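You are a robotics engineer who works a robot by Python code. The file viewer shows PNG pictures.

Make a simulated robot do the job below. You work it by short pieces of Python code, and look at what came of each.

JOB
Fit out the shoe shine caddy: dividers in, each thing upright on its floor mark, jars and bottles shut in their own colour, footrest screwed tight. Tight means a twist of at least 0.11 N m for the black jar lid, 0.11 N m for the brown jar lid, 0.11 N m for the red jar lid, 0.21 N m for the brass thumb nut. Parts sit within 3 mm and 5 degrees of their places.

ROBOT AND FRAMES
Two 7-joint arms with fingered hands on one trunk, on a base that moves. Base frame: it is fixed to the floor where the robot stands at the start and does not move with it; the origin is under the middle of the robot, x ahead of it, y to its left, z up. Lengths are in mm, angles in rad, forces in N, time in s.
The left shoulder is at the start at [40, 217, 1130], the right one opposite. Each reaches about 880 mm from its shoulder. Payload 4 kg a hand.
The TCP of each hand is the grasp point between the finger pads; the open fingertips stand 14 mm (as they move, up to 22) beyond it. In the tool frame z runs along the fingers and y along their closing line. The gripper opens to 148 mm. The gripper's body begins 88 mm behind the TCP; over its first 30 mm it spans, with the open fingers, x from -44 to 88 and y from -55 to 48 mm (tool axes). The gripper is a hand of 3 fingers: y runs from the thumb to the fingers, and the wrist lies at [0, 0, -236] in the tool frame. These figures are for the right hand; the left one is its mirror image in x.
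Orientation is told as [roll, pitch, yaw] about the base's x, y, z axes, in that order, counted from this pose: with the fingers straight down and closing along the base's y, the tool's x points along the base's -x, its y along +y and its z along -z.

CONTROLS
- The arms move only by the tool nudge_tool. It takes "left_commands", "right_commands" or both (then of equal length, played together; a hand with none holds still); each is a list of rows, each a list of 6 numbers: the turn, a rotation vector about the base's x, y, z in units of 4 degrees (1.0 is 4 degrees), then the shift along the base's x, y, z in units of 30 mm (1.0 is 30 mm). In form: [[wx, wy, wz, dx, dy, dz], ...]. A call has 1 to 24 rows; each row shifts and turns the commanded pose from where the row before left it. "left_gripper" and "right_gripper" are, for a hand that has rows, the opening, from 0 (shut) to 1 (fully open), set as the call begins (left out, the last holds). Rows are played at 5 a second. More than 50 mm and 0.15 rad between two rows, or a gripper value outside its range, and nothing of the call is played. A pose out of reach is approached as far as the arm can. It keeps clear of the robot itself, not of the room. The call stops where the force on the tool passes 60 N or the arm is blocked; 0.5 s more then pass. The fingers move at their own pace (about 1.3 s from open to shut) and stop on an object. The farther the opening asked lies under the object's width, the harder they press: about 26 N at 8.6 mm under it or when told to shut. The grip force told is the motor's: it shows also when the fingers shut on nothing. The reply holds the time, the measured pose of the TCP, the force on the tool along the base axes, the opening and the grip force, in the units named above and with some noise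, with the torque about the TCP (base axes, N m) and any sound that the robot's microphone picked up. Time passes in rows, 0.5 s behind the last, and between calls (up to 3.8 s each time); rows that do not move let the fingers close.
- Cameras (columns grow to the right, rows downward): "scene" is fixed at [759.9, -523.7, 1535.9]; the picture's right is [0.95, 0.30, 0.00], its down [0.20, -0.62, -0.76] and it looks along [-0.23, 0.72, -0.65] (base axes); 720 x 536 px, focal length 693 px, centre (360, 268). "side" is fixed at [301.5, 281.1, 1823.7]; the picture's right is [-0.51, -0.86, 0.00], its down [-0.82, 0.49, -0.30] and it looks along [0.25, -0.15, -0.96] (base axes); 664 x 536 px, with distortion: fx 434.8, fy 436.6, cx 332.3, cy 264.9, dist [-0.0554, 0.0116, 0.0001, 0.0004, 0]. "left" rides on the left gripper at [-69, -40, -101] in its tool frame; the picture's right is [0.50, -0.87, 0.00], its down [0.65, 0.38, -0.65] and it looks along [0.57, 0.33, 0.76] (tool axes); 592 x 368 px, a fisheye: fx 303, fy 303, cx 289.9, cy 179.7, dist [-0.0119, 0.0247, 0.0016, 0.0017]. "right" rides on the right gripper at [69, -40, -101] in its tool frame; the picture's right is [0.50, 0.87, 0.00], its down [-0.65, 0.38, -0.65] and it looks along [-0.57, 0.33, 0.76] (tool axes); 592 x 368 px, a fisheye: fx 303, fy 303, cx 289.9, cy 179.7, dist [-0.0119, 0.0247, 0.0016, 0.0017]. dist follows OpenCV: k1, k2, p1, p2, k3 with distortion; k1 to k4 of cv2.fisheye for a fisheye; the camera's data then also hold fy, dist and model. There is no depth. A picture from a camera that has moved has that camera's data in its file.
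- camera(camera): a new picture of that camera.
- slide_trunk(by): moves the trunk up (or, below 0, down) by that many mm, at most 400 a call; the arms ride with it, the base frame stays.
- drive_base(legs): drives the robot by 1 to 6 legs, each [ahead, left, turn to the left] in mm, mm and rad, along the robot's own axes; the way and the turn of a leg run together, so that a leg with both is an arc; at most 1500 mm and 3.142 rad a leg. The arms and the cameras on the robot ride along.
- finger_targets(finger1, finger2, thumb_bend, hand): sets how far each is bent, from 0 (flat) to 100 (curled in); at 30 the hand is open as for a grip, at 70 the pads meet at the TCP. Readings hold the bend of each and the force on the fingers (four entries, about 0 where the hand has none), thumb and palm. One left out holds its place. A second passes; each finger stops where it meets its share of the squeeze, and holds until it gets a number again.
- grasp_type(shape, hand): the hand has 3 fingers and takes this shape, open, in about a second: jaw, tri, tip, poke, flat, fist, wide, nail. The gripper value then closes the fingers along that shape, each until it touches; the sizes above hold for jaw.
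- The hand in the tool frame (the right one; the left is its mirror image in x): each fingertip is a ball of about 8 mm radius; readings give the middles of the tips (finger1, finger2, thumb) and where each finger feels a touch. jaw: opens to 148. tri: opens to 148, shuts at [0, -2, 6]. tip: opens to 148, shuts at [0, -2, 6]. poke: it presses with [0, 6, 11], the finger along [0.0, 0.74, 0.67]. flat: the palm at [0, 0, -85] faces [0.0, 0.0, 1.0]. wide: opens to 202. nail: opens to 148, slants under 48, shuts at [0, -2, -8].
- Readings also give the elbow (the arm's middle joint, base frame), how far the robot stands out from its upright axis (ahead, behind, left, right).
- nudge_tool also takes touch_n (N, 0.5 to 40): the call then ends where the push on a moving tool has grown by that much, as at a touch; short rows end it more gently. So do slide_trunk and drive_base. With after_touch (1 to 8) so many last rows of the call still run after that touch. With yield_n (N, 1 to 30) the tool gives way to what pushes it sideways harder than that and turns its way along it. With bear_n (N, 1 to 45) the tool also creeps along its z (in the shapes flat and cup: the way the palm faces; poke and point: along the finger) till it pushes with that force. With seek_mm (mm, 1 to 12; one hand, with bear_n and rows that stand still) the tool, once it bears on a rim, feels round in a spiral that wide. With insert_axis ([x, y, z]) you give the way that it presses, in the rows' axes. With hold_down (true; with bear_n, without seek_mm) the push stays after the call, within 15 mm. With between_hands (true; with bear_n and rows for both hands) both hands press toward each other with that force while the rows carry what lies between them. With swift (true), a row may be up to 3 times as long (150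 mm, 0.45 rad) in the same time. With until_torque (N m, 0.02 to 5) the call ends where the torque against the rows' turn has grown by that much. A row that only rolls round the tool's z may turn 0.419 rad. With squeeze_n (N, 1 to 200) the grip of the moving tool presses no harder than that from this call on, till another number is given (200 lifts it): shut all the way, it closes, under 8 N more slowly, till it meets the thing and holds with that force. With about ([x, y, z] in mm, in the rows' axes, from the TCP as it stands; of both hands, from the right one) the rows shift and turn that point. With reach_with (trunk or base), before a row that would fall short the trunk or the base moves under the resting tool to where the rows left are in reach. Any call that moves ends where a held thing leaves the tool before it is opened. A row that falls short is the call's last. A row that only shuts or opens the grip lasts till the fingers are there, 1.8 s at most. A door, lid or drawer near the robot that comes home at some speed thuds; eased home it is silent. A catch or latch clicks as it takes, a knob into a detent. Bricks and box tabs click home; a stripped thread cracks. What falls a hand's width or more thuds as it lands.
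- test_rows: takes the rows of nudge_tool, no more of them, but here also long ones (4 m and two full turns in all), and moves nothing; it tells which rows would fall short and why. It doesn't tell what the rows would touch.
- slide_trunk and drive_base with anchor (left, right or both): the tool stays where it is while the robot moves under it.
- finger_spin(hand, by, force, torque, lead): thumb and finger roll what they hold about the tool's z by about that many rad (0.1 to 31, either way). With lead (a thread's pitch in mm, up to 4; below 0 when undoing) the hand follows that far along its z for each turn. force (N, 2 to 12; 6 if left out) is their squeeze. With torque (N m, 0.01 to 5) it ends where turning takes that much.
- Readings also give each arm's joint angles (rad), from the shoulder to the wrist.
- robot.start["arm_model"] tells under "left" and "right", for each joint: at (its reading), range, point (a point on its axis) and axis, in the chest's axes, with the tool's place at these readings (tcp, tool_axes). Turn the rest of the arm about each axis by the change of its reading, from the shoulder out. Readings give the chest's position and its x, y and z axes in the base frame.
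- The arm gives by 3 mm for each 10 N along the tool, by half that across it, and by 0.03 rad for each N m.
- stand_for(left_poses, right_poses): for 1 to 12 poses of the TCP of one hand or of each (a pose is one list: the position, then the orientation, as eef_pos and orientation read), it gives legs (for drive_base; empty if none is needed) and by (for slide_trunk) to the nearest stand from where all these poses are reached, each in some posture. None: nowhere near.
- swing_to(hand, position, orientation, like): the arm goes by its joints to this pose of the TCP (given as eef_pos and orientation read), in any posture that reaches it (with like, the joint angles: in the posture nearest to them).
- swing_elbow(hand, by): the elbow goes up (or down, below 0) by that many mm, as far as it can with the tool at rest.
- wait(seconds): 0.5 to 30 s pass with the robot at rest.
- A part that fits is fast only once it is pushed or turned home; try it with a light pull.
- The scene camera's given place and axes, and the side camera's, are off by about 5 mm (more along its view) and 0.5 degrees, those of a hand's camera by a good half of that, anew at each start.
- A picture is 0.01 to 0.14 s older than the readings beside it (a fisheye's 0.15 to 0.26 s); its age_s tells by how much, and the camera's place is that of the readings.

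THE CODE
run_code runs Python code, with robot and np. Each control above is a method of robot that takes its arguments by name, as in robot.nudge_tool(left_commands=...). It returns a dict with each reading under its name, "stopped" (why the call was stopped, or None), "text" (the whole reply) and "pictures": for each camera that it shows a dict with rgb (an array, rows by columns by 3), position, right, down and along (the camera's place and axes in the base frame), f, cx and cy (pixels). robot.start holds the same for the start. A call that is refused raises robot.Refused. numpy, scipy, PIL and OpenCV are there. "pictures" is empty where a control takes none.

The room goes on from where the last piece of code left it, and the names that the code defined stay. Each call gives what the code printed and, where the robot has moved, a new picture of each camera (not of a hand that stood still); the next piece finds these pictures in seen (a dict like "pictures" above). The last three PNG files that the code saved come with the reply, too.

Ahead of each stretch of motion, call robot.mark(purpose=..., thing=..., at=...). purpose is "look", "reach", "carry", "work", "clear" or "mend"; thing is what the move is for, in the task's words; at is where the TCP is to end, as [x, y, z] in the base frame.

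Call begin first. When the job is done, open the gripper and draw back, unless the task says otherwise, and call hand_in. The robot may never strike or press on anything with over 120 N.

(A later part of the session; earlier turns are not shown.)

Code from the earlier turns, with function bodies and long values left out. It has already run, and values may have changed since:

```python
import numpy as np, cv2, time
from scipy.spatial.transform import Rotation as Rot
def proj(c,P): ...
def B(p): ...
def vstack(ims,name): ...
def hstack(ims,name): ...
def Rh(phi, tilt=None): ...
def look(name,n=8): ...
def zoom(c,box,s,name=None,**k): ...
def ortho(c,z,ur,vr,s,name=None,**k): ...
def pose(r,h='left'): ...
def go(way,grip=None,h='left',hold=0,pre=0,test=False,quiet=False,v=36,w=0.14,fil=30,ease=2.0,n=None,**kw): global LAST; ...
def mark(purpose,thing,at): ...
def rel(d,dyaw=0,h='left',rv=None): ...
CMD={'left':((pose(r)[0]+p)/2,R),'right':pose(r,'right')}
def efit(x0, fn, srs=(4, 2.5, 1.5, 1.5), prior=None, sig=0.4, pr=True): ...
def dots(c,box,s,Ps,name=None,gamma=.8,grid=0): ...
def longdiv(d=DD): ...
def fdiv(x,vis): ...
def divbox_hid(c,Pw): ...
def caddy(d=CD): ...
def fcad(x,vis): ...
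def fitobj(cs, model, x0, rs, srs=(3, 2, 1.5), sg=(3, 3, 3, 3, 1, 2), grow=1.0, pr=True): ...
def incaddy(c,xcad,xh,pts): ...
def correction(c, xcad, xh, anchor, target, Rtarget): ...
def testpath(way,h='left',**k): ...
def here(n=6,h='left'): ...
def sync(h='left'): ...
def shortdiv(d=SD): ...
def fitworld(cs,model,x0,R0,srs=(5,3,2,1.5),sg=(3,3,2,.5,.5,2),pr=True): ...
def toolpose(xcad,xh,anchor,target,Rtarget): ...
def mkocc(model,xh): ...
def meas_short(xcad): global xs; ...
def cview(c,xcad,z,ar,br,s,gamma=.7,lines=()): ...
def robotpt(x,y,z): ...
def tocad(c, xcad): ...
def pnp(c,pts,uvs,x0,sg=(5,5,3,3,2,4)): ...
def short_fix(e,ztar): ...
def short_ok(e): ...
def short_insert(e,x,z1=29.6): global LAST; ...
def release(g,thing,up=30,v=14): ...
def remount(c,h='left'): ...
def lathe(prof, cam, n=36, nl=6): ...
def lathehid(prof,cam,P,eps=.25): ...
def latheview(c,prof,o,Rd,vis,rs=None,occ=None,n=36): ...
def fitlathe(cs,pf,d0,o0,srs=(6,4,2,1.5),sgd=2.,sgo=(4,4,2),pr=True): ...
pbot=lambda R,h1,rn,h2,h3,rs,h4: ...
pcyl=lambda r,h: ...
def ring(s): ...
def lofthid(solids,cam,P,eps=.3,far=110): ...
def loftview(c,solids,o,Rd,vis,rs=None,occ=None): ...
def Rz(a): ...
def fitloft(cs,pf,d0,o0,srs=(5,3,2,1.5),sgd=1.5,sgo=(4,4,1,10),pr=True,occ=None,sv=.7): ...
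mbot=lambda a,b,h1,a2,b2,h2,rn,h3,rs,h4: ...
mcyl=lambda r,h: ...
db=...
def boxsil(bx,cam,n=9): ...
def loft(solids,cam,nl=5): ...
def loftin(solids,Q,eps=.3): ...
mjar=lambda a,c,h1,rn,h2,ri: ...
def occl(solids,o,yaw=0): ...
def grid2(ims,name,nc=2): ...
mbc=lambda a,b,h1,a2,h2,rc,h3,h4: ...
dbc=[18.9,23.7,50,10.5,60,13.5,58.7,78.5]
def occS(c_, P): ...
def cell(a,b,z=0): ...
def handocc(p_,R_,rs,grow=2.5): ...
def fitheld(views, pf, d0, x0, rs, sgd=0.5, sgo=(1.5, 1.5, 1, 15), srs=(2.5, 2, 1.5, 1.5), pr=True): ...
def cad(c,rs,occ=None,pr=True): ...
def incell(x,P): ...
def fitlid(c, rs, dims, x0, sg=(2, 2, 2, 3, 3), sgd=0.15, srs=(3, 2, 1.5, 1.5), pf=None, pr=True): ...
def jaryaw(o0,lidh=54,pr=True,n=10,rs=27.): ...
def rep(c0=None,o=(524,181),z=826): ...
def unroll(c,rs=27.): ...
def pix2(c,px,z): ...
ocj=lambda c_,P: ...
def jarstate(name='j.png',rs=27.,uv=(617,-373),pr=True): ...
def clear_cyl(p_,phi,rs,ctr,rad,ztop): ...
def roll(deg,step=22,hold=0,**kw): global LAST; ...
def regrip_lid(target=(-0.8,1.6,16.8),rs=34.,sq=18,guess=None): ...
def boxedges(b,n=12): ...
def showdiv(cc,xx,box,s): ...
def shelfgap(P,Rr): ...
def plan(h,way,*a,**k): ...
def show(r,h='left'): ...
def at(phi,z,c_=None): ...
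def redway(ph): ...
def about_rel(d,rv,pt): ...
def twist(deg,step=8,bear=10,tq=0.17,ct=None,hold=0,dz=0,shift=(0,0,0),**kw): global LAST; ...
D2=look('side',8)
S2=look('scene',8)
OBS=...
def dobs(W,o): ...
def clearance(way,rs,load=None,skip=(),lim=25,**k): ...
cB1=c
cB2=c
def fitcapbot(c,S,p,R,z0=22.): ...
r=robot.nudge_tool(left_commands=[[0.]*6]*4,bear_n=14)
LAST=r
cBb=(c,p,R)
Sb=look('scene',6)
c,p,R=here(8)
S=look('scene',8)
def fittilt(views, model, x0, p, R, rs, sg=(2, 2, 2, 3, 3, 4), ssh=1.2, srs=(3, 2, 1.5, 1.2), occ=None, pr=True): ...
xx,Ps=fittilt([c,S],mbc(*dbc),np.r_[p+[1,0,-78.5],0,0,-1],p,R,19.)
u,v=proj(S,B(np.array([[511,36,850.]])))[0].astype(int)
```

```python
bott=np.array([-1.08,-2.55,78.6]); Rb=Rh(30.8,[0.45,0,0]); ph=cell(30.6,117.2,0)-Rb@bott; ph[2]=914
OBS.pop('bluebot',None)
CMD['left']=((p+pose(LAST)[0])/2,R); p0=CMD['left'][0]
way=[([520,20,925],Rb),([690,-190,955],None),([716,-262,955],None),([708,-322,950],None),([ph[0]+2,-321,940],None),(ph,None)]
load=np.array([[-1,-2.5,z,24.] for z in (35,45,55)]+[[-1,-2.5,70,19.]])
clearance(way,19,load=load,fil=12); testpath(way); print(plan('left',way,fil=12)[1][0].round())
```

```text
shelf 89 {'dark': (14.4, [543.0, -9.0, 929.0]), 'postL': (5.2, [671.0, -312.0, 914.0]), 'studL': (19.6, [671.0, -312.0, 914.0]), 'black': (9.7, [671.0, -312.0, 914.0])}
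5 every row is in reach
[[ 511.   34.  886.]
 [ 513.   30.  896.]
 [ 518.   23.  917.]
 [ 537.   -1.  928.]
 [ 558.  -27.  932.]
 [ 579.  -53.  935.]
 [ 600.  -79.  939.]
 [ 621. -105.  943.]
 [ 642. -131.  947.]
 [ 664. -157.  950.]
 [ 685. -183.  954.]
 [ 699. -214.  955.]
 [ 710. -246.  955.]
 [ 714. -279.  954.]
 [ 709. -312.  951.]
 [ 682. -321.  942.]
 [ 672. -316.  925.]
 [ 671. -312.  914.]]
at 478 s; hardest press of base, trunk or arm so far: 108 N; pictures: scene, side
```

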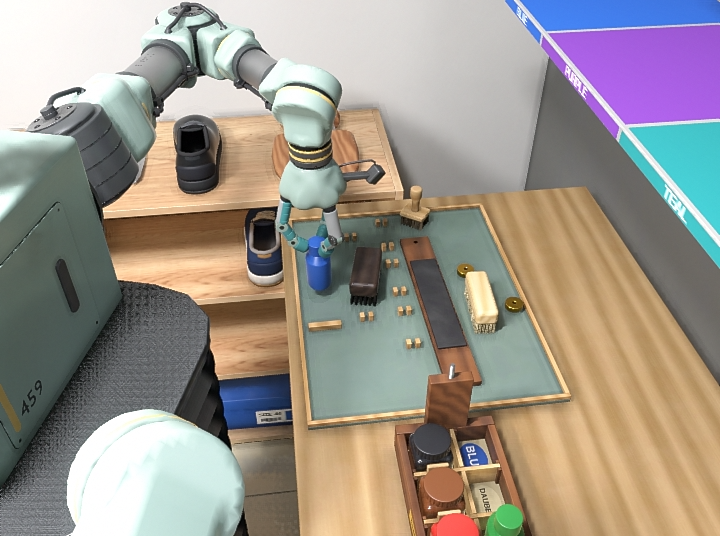

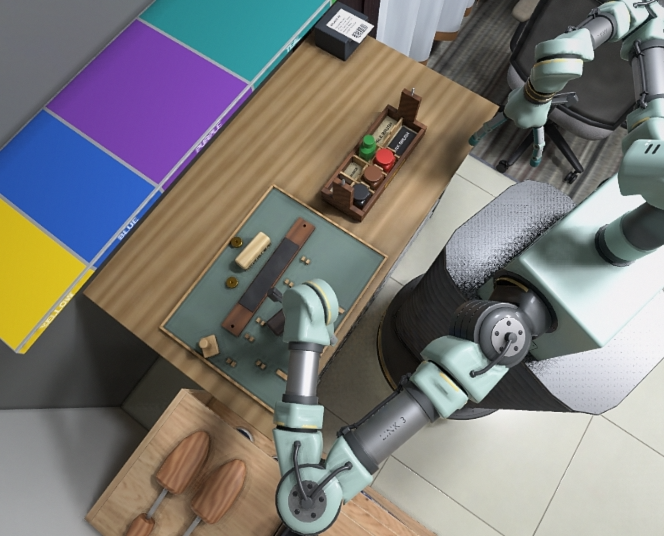

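```python
way[-1]=(ph+[0,-3,0],None)
go(way,fil=12,hold=5)
c,p,R=here(8); S=look('scene',8)
ob=p+R@bott
x,Pc=cad(c,19.,occl(mbc(*dbc),ob))
xx,Ps=fittilt([c,S],mbc(*dbc),np.r_[ob,0,0,-0.3],p,R,19.)
print('bottle in caddy',incell(x,xx))
u,v=proj(S,B(np.array([[673,-312,860.]])))[0].astype(int)
hstack([dots(c,(200,20,390,200),4,[Ps[0],Pc],gamma=.6),dots(S,(u-45,v-50,u+45,v+55),7,Ps[1:],gamma=.7)],'j.png')
clearance([(cell(30.6,117.7,78.6),None)],19,lim=30)
```

```text
t 484.3 uvz [ 669.41 -314.02  913.  ] yaw 30.75 tilt [-0.02  0.59] F [ 0.5  -0.34 -1.9 ] M [-0.04 -0.01  0.02] open 31.3 grip 25.9 STOP: None
   ff [22.9, 19.1, 0.0, 0.0, 24.5, 0.1] tips [[-15.7, 8.0, 2.8], [14.9, 7.1, 4.5], [-0.2, -19.1, 4.0]] q [1.714, 0.52, -1.731, 1.689, -2.012, 1.778, -0.131] elbow [ 603.  -46. 1176.]
    ["left joints allow a turn about the tool's z of: [2.793, -3.665]", 'left_touch: [[-13.3, 6.1, 2.2], [11.7, 6.1, 3.3], [-0.1, -15.2, 2.6]]']
cam tcp [ 668.19 -315.43  912.89] yaw 30.80 tilt [-0.14  0.46]
edges [281] median px 0.25
caddy [ 640.9  -430.54  792.34   -0.02   -0.03   -0.43] sd [0.08 0.06 0.1  0.05 0.08 0.03]
edges [81, 102] median px 0.28
at [ 670.12 -315.61  834.26] tilt [0.48 0.27] yaw 3.96 shift [-0.31 -0.11  1.1 ] tool [-1.41 -1.79 78.63] sd [0.17 0.19 0.25 0.15 0.1  1.41]
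bottle in caddy [ 28.38 115.13  41.93]
shelf 136 {'postL': (8.4, [671.0, -315.0, 912.0]), 'studL': (22.2, [673.0, -312.0, 871.0]), 'black': (11.2, [673.0, -312.0, 871.0])}
at 484 s; hardest press of base, trunk or arm so far: 108 N; pictures: scene, left, side, j.png
```

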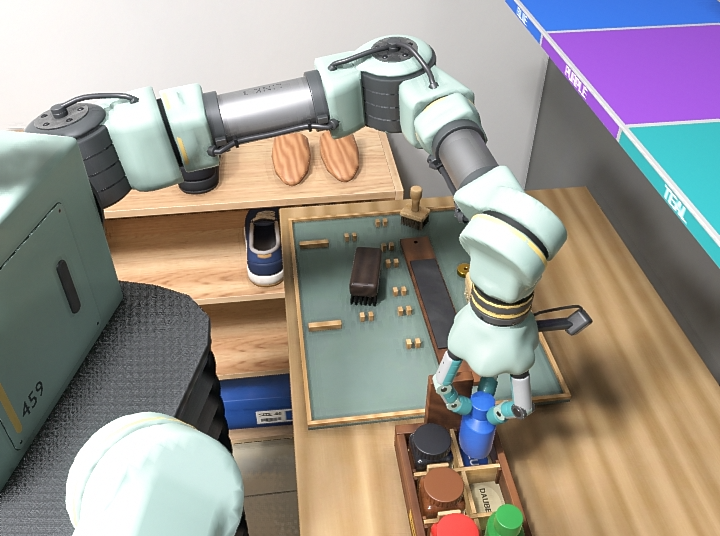

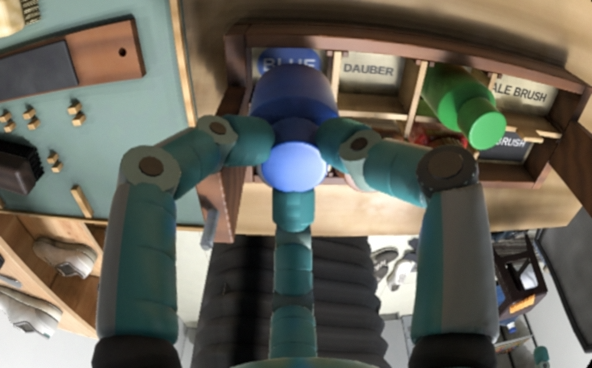

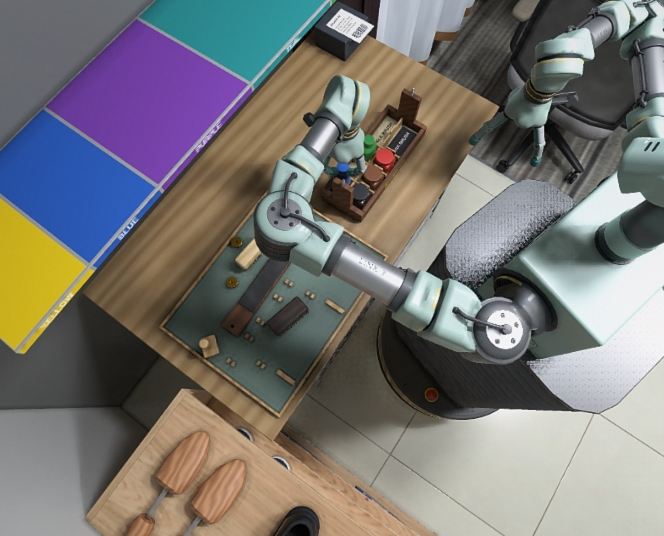

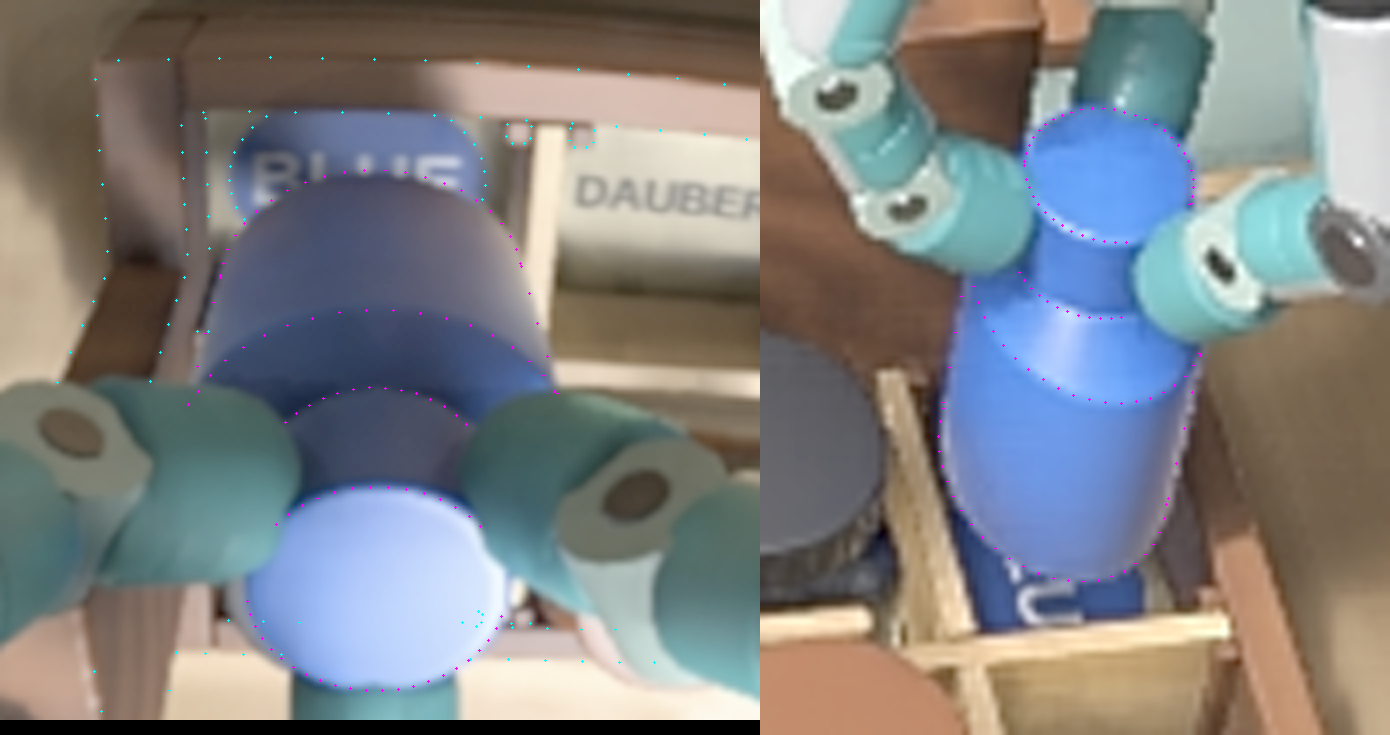

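```python
for nm,vs,md,x0,pp in [('S2',[S2],mbot(*db),[511.4,35.4,784.2,0,0,0],None),('D2',[D2],mbot(*db),[511.4,35.4,784.2,0,0,0],None),('S2+D2',[S2,D2],mbot(*db),[511.4,35.4,784.2,0,0,0],None),
    ('pressed',[cBb[0],Sb],mbc(*dbc),[511,34,784,0,0,0],cBb),('here c',[c],mbc(*dbc),np.r_[xx[:5],0],(c,p,R)),('here S',[S],mbc(*dbc),np.r_[xx[:5],0],(c,p,R))]:
    a=pp or (c,p,R)
    x_,_=fittilt(vs,md,np.array(x0,float),a[1],a[2],19. if pp else None,sg=(2,2,2,.3,.3,15),pr=False); print(nm,x_[:6])
D=look('side',8)
hstack([ortho(S,xx[2]+50,(635,710),(-352,-277),9,gamma=.8),ortho(D,xx[2]+50,(635,710),(-352,-277),9,gamma=.6)],'j.png')
```

```text
S2 [510.93  35.09 783.39  -0.27   0.06   2.35]
D2 [511.74  35.17 784.57  -0.38   0.35  -4.51]
S2+D2 [510.85  35.1  783.18  -0.47   0.2    0.82]
pressed [511.11  33.04 784.85   0.29   0.11  -3.08]
here c [ 670.13 -315.28  834.22    0.75    0.24    9.24]
here S [ 669.51 -316.56  836.69    0.54    0.16    3.43]
at 484 s; hardest press of base, trunk or arm so far: 108 N; pictures: j.png
```

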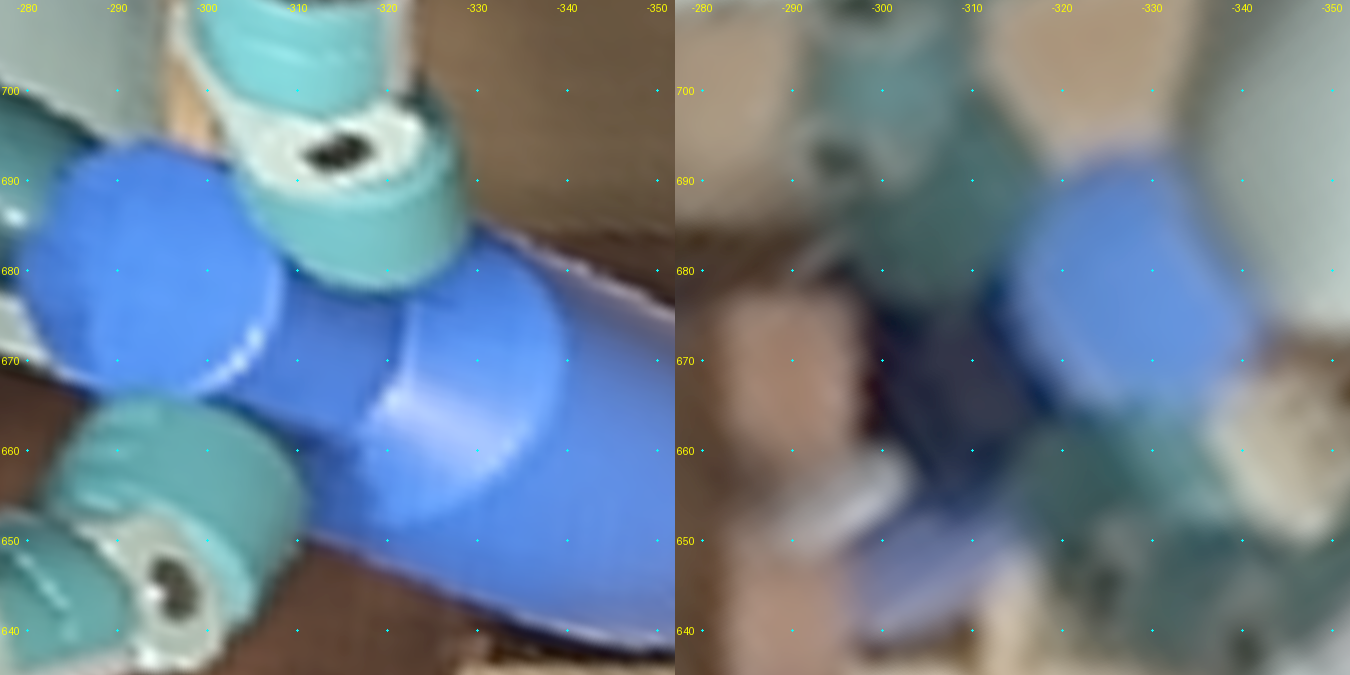

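```python
CMD['left']=((p+pose(LAST)[0])/2,R); bott=np.array([-1.3,-2.0,78.6])
a_=about_rel([1.9,2.0,-5],[-0.3,-0.2,-1.7],bott)
go([a_,(a_[0]+[0,0,-33],None)],v=7,fil=1,ease=1,touch_n=3,hold=2)
c,p,R=here(8); S=look('scene',8)
ob=p+R@bott
x,Pc=cad(c,19.,occl(mbc(*dbc),ob))
xx,Ps=fittilt([c,S],mbc(*dbc),np.r_[ob,0,0,-0.3],p,R,19.,occ=lambda c2,P:P[:,2]<830)
print('bottle in caddy',incell(x,xx))
u,v=proj(S,B(np.array([[673,-312,850.]])))[0].astype(int)
hstack([dots(c,(200,20,390,200),4,[Ps[0],Pc],gamma=.6),dots(S,(u-45,v-50,u+45,v+55),7,Ps[1:],gamma=.7)],'j.png')
```

```text
t 487.0 uvz [ 670.61 -312.38  874.9 ] yaw 29.20 tilt [0.22 0.19] F [ 0.   0.  -0.1] M [0.   0.   0.01] open 31.3 grip 26.5 STOP: None
   ff [22.8, 19.1, 0.0, 0.0, 24.6, 0.0] tips [[-15.7, 8.0, 2.8], [14.9, 7.1, 4.5], [-0.2, -19.1, 4.0]] q [1.646, 0.532, -1.747, 1.698, -2.053, 1.71, -0.122] elbow [ 608.  -42. 1153.]
    ["left joints allow a turn about the tool's z of: [2.967, -3.665]", 'left_touch: [[-13.2, 5.1, 2.7], [12.1, 6.6, 2.5], [0.7, -15.3, 3.3]]']
cam tcp [ 671.15 -311.69  875.39] yaw 29.19 tilt [0.15 0.09]
edges [230] median px 0.28
caddy [ 642.42 -430.01  792.17    0.05   -0.14   -0.39] sd [0.08 0.05 0.07 0.04 0.07 0.04]
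edges [61, 67] median px 0.28
at [ 674.89 -311.8   797.37] tilt [ 0.62 -0.82] yaw 1.83 shift [-2.37  0.11  0.33] tool [-2.96 -1.93 78.03] sd [0.42 0.3  0.26 0.25 0.26 2.06]
bottle in caddy [ 31.67 118.43   5.02]
at 487 s; hardest press of base, trunk or arm so far: 108 N; pictures: scene, left, side, j.png
```

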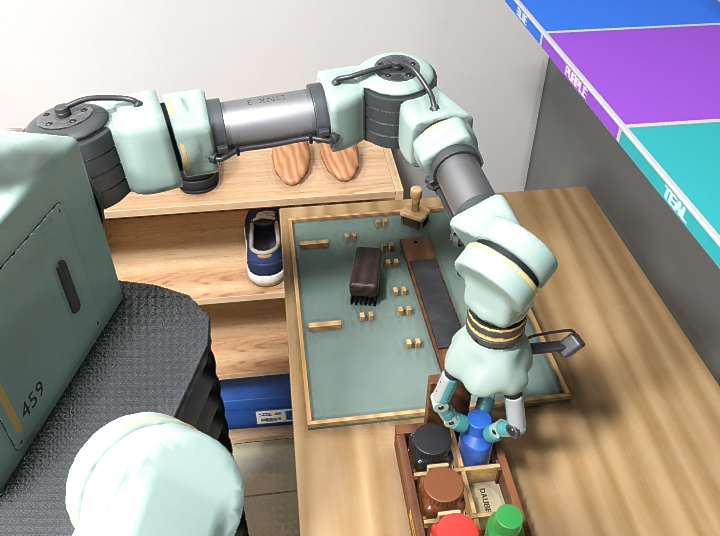

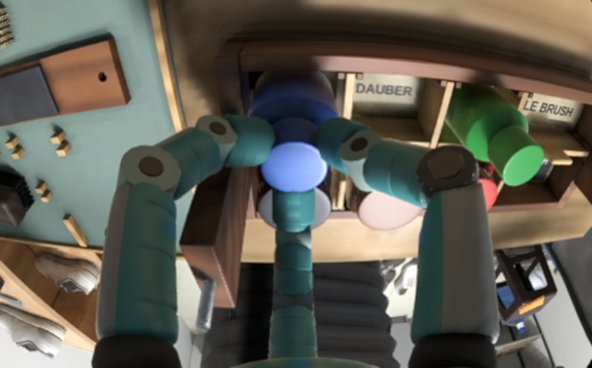

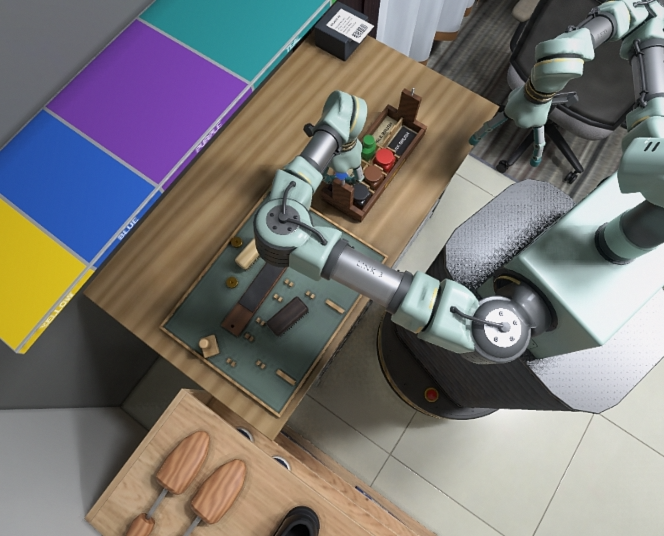

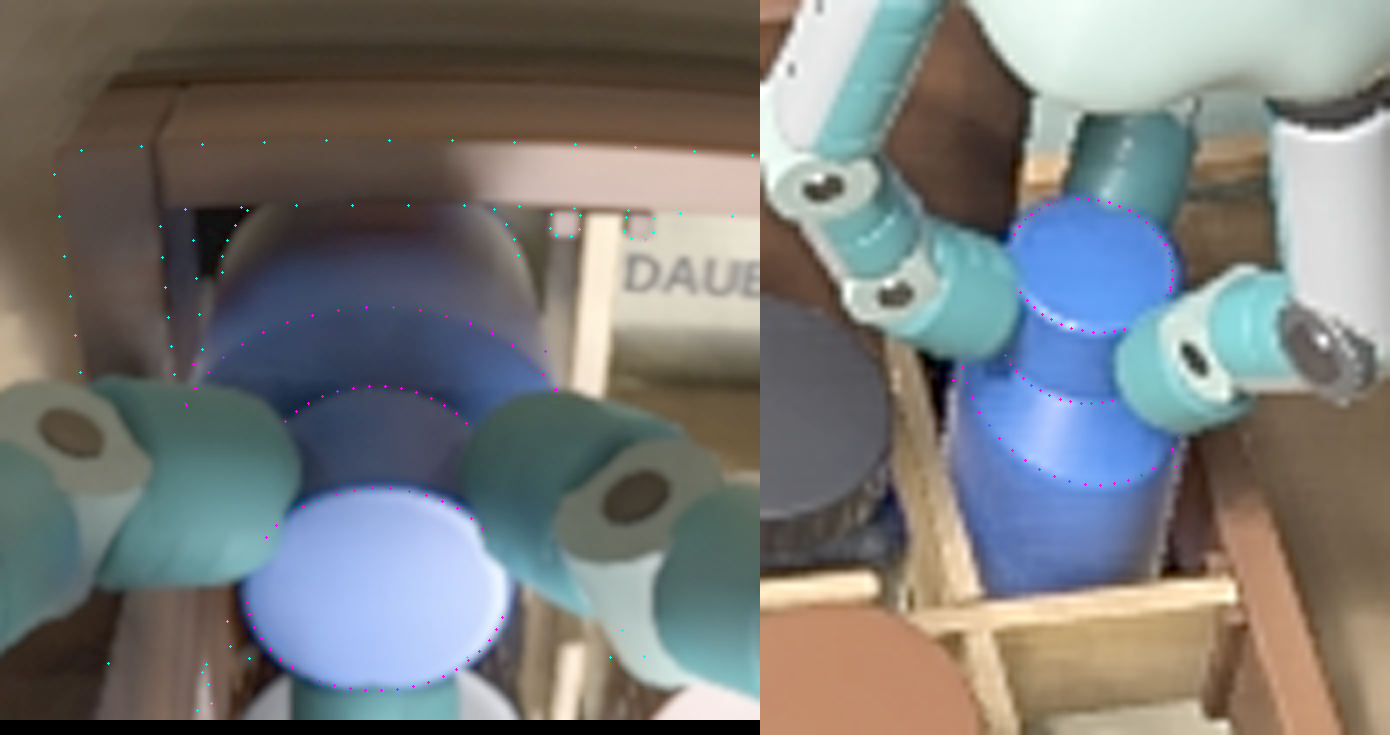

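```python
print(incell(x,ob))
go([rel([0,-0.3,-7])],v=1.5,fil=0,ease=0,touch_n=2)
c,p,R=here(8); S=look('scene',10); D=look('side',10)
ob=p+R@bott; x,Pc=cad(c,19.,occl(mbc(*dbc),ob)); print(incell(x,ob))
u,v=proj(S,B(np.array([[697,193,820.]])))[0].astype(int); u2,v2=proj(D,B(np.array([[697,193,820.]])))[0].astype(int)
vstack([zoom(cB1,(325,170,445,330),6,gamma=.6,grid=10),],'k.png')
hstack([zoom(S,(u-28,v-32,u+28,v+28),12,gamma=.8,grid=0),zoom(D,(u2-22,v2-22,u2+22,v2+22),16,gamma=.7,grid=0)],'j.png')
hstack([zoom(cB1,(325,170,445,330),6,gamma=.6,grid=10),zoom(cB2,(325,190,445,350),6,gamma=.6,grid=10)],'k.png')
```

```text
[ 30.26 117.55   4.45]
t 488.6 uvz [ 671.01 -313.67  873.4 ] yaw 29.20 tilt [0.22 0.19] F [ 0.56 -0.7   0.4 ] M [0.01 0.   0.  ] open 31.5 grip 26.2 STOP: stopped in row 5 (left hand): the force on the tool changed by as much as was asked; the commanded pose now lies on the row's line, as far along as the tool got
   ff [22.1, 19.8, 0.0, 0.0, 24.7, 0.0] tips [[-15.7, 8.0, 2.8], [15.5, 8.0, 3.3], [-0.2, -19.1, 4.0]] q [1.639, 0.531, -1.749, 1.696, -2.056, 1.703, -0.12] elbow [ 604.  -43. 1149.]
    ["left joints allow a turn about the tool's z of: [2.967, -3.665]", 'left_touch: [[-13.2, 6.8, 1.6], [12.0, 5.5, 3.1], [0.5, -14.6, 3.2]]']
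cam tcp [ 671.44 -312.33  871.95] yaw 29.24 tilt [0.18 0.01]
edges [226] median px 0.28
caddy [ 642.64 -430.28  792.44   -0.04   -0.15   -0.35] sd [0.08 0.05 0.07 0.04 0.08 0.04]
[ 30.45 117.05   0.91]
at 489 s; hardest press of base, trunk or arm so far: 108 N; pictures: scene, left, side, j.png, k.png
```

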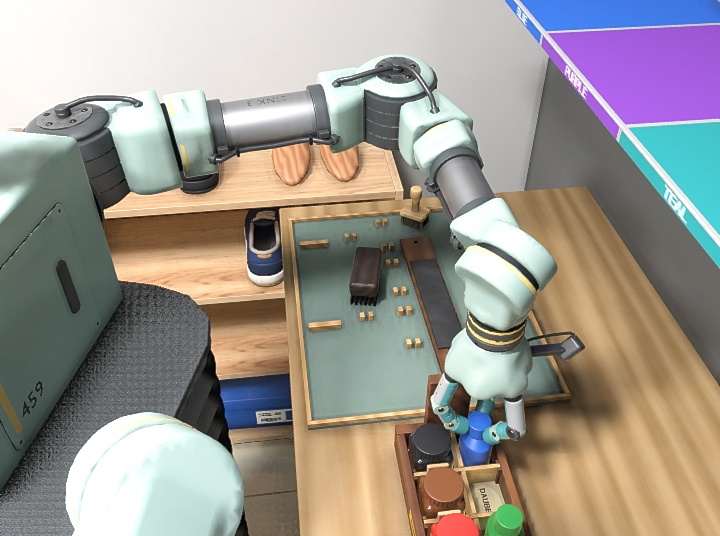

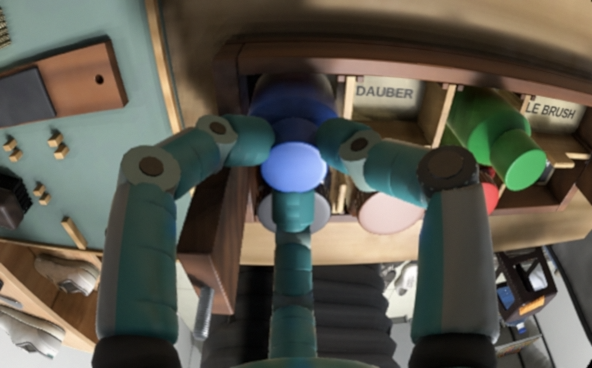

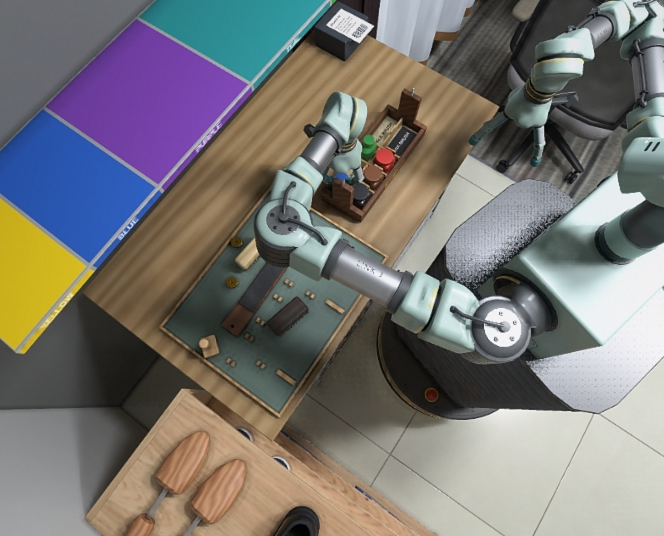

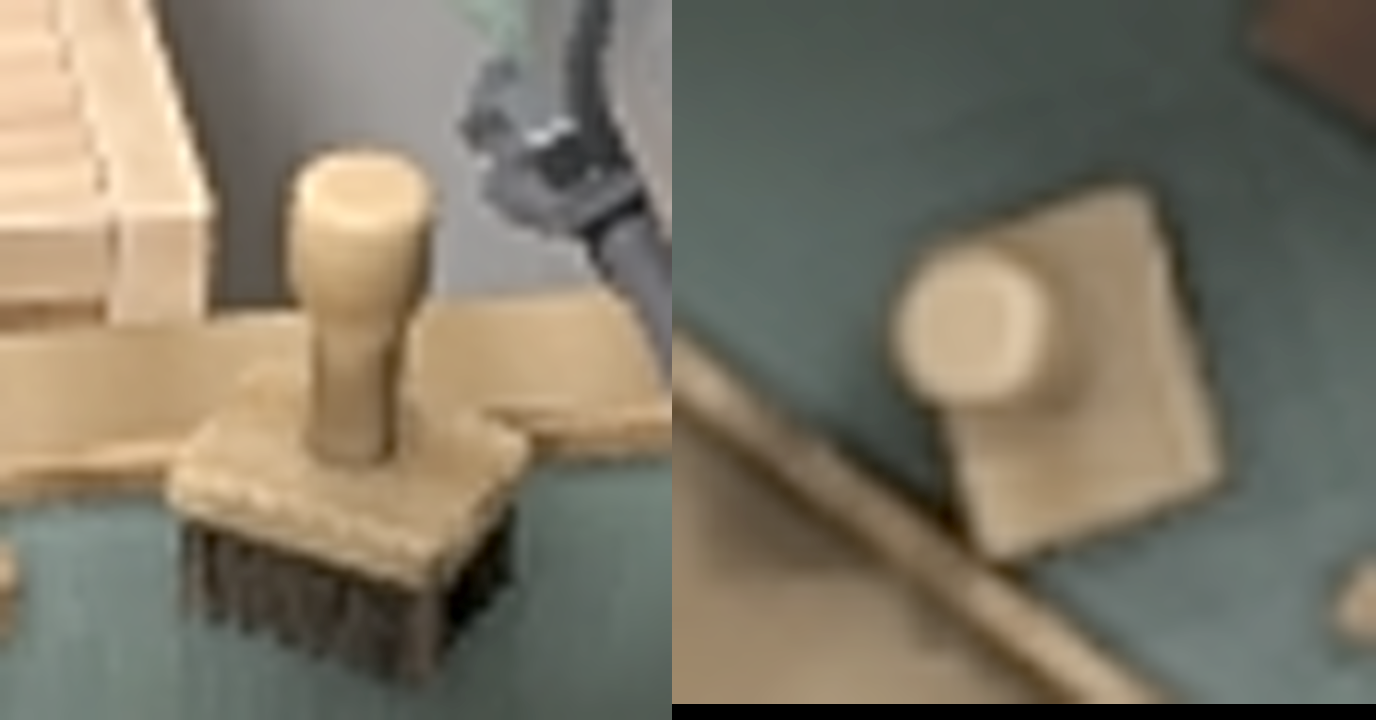

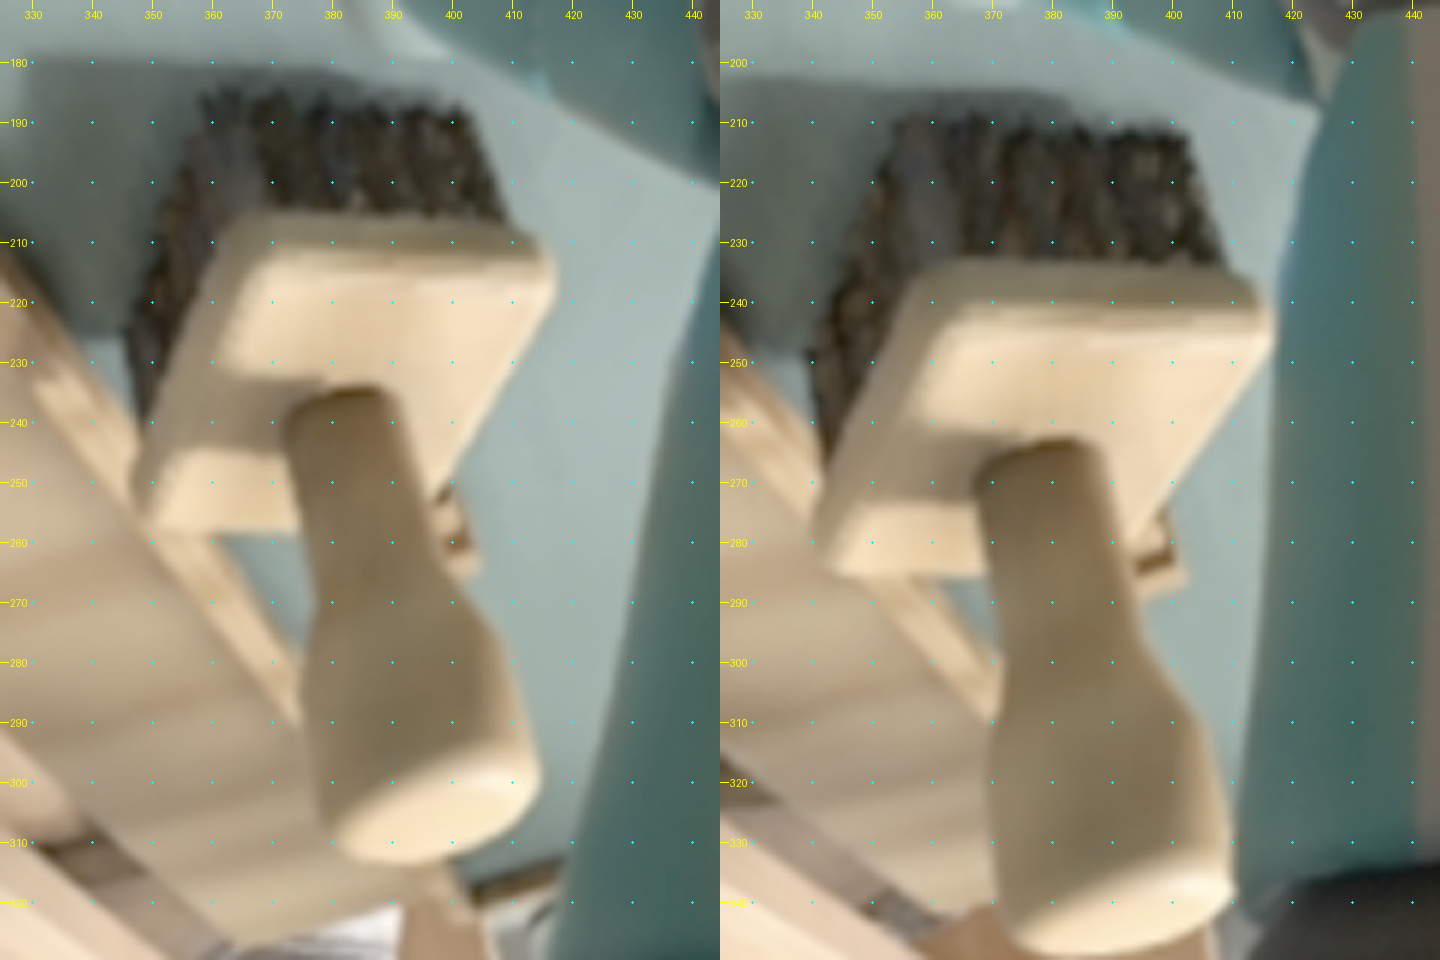

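```python
mdau=lambda a,b,z0,z1,rs_,h1,r2,h2,r3,h3:[{'box':(a,b,z0,z1,1.5)},{'r':[(rs_,z1),(rs_,h1),(r2,h2),(r3,h3)]}]
best=None
for yw in (35,45,55):
    o,d,Ps=fitloft([(cB1,33.),(cB2,19.),(S,None),(D,None)],mdau,[15.5,20,22,30,7,50,10,59,10.5,73],[697,193,784.2,yw],sgd=3,sgo=(4,4,.3,10),srs=(8,5,3,2,1.5))
od,dd=o,d
hstack([dots(cB1,(325,170,445,330),4,[Ps[0]],gamma=.6),dots(S,(u-22,v-26,u+22,v+26),12,[Ps[2]]),dots(D,(u2-16,v2-18,u2+16,v2+18),14,[Ps[3]])],'j.png')
```

```text
edges [145, 117, 205, 149] median px 0.24
at [697.4  192.34 784.15  53.09] dims [17.22 21.48 22.82 27.6   6.54 47.93  9.7  57.22  9.81 73.73] sd [0.43 0.4  0.29 0.42 0.12 0.13 0.58 0.54 0.05 0.55 0.1  0.56 0.09 0.5 ]
edges [144, 113, 206, 149] median px 0.24
at [697.44 192.33 784.15  53.16] dims [17.23 21.51 22.89 27.63  6.53 47.91  9.66 57.11  9.81 73.74] sd [0.43 0.4  0.29 0.45 0.13 0.13 0.58 0.54 0.05 0.55 0.1  0.55 0.09 0.5 ]
edges [143, 125, 204, 152] median px 0.29
at [697.2  192.34 784.14  56.25] dims [18.49 21.12 21.97 27.45  6.56 47.75  9.7  57.04  9.8  73.69] sd [0.44 0.4  0.29 0.45 0.14 0.18 0.59 0.55 0.05 0.55 0.09 0.55 0.1  0.5 ]
at 489 s; hardest press of base, trunk or arm so far: 108 N; pictures: j.png
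```

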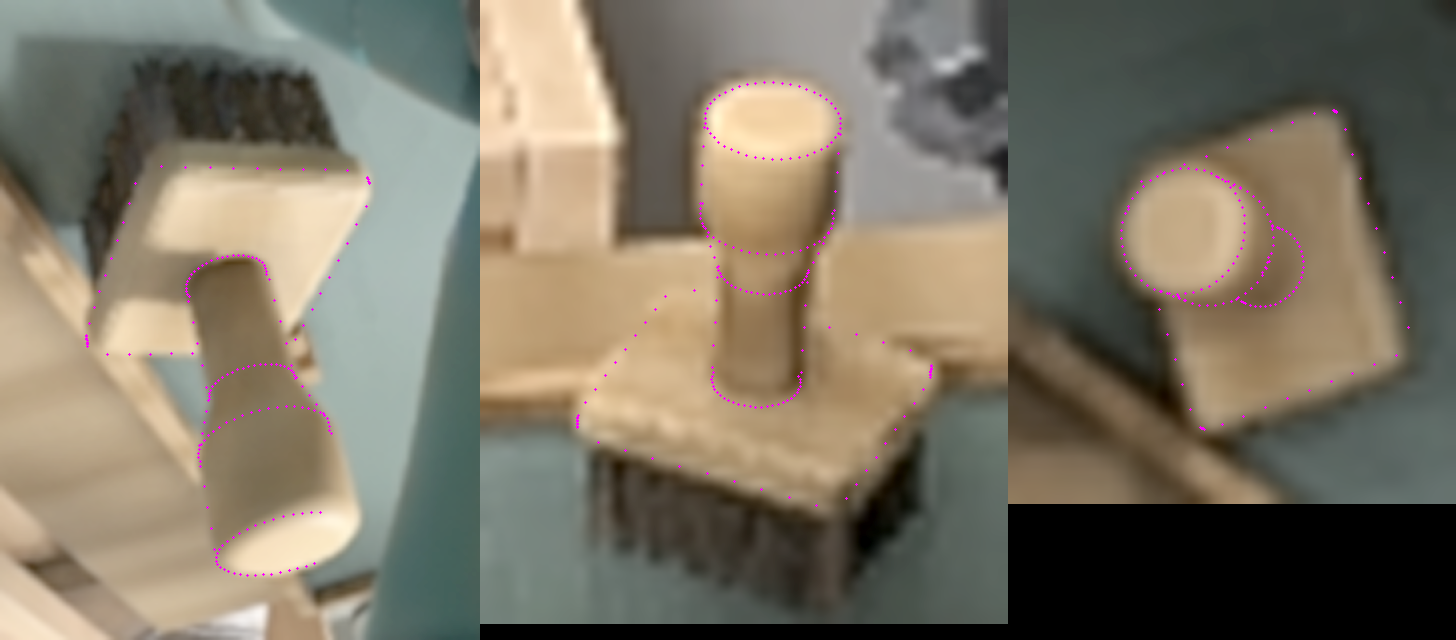

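```python
dd=np.array([17.22,21.5,20,27.6,6.54,47.9,9.7,57.2,9.9,73.7]); od=np.array([697.4,192.3,784.2,53.1])
OBS['blue']=('c',cell(30.6,117.5)[:2],13.7,871.5); OBS['blueb']=('b',cell(30.6,117.5)[:2],(19,24),0,846)
CMD['left']=((p+pose(LAST)[0])/2,R); p0=CMD['left'][0]
way=[([p0[0],p0[1],900],None),([690,-300,950],Rh(28)),([700,-220,955],None),([697,120,905],Rh(23)),([696.5,191.5,892],None),([696.5,191.5,880],None)]
clearance(way,28.7,fil=12); testpath(way); print(plan('left',way,fil=12,v=40)[1][0].round())
```

```text
shelf 104 {'dknob': (12.5, [696.0, 192.0, 880.0]), 'postL': (9.3, [671.0, -313.0, 873.0]), 'studL': (9.7, [692.0, -284.0, 951.0]), 'black': (6.9, [671.0, -313.0, 873.0]), 'blue': (4.7, [671.0, -313.0, 873.0]), 'blueb': (10.9, [671.0, -313.0, 873.0])}
5 every row is in reach
[[ 671. -313.  873.]
 [ 671. -313.  886.]
 [ 675. -310.  911.]
 [ 689. -299.  946.]
 [ 695. -262.  952.]
 [ 699. -224.  954.]
 [ 700. -185.  950.]
 [ 699. -146.  944.]
 [ 699. -108.  939.]
 [ 699.  -69.  933.]
 [ 698.  -31.  927.]
 [ 698.    8.  921.]
 [ 698.   46.  916.]
 [ 697.   85.  910.]
 [ 697.  124.  904.]
 [ 697.  162.  897.]
 [ 697.  187.  891.]
 [ 696.  192.  880.]]
at 489 s; hardest press of base, trunk or arm so far: 108 N; pictures: scene, side
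```

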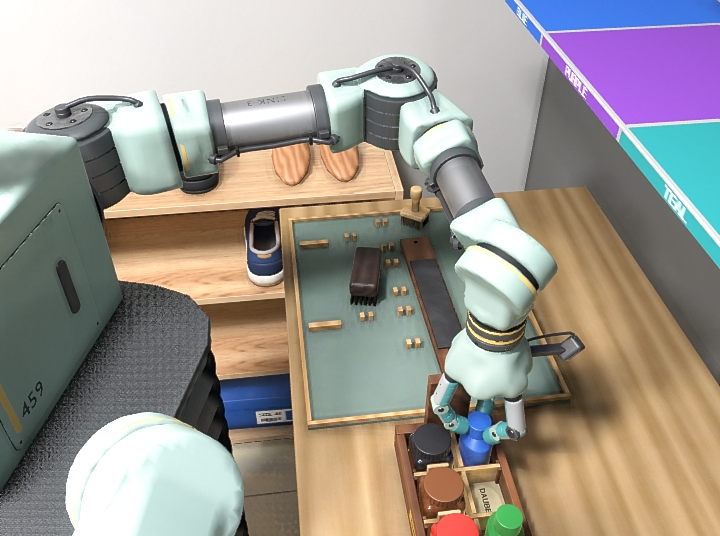

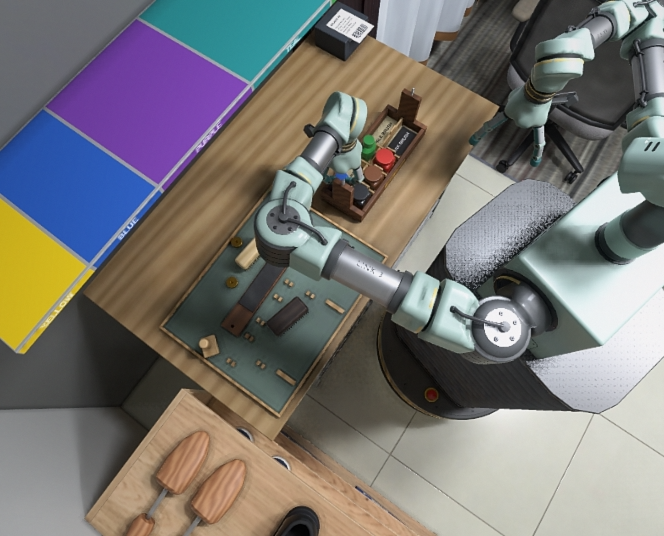

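```python
way=[([p0[0],p0[1],900],None),([696,-306,958],Rh(28)),([704,-220,960],None),([697,120,905],Rh(23)),([696.3,191.3,893],None),([696.3,191.3,868],None)]
mark('clear','blue bottle',[p0[0],p0[1],900])
go([rel([0,0,2])],grip=0.28,n=1,pre=1,ease=0,quiet=True)
mark('reach','dauber',[696.3,191.3,853])
go(way,fil=12,v=40,hold=4)
c,p,R=here(8); S=look('scene',8)
xx,Ps=fittilt([c,S],mdau(*dd),np.r_[od[:3],0,0,od[3]],p,R,28.7,sg=(2,2,1,.1,.1,3))
hstack([dots(c,(200,20,390,220),4,[Ps[0]],gamma=.6),dots(S,(u-30,v-40,u+30,v+30),11,Ps[1:],gamma=.8)],'j.png')
```

```text
t 495.4 uvz [696.05 191.04 865.3 ] yaw 23.24 tilt [-0.28  0.07] F [-0.25 -0.54 -0.3 ] M [-0.02  0.01  0.01] open 41.7 grip 0.1 STOP: None
   ff [0.1, 0.0, 0.0, 0.0, 0.0, 0.1] tips [[-25.1, 13.7, 5.6], [25.5, 14.3, 5.5], [-0.5, -28.1, 6.0]] q [1.833, 1.452, -1.972, 1.4, -2.049, 1.728, -1.457] elbow [ 417.  225. 1141.]
    ["left joints allow a turn about the tool's z of: [1.571, -4.363]"]
cam tcp [694.62 192.22 865.38] yaw 23.16 tilt [-0.19  0.09]
edges [140, 187] median px 0.33
at [697.74 192.12 783.4 ] tilt [0.06 0.14] yaw 52.93 shift [-0.62  1.13 -0.02] tool [-3.03 -1.54 81.96] sd [0.17 0.09 0.27 0.08 0.09 0.62]
at 495 s; hardest press of base, trunk or arm so far: 108 N; pictures: scene, left, side, j.png
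```

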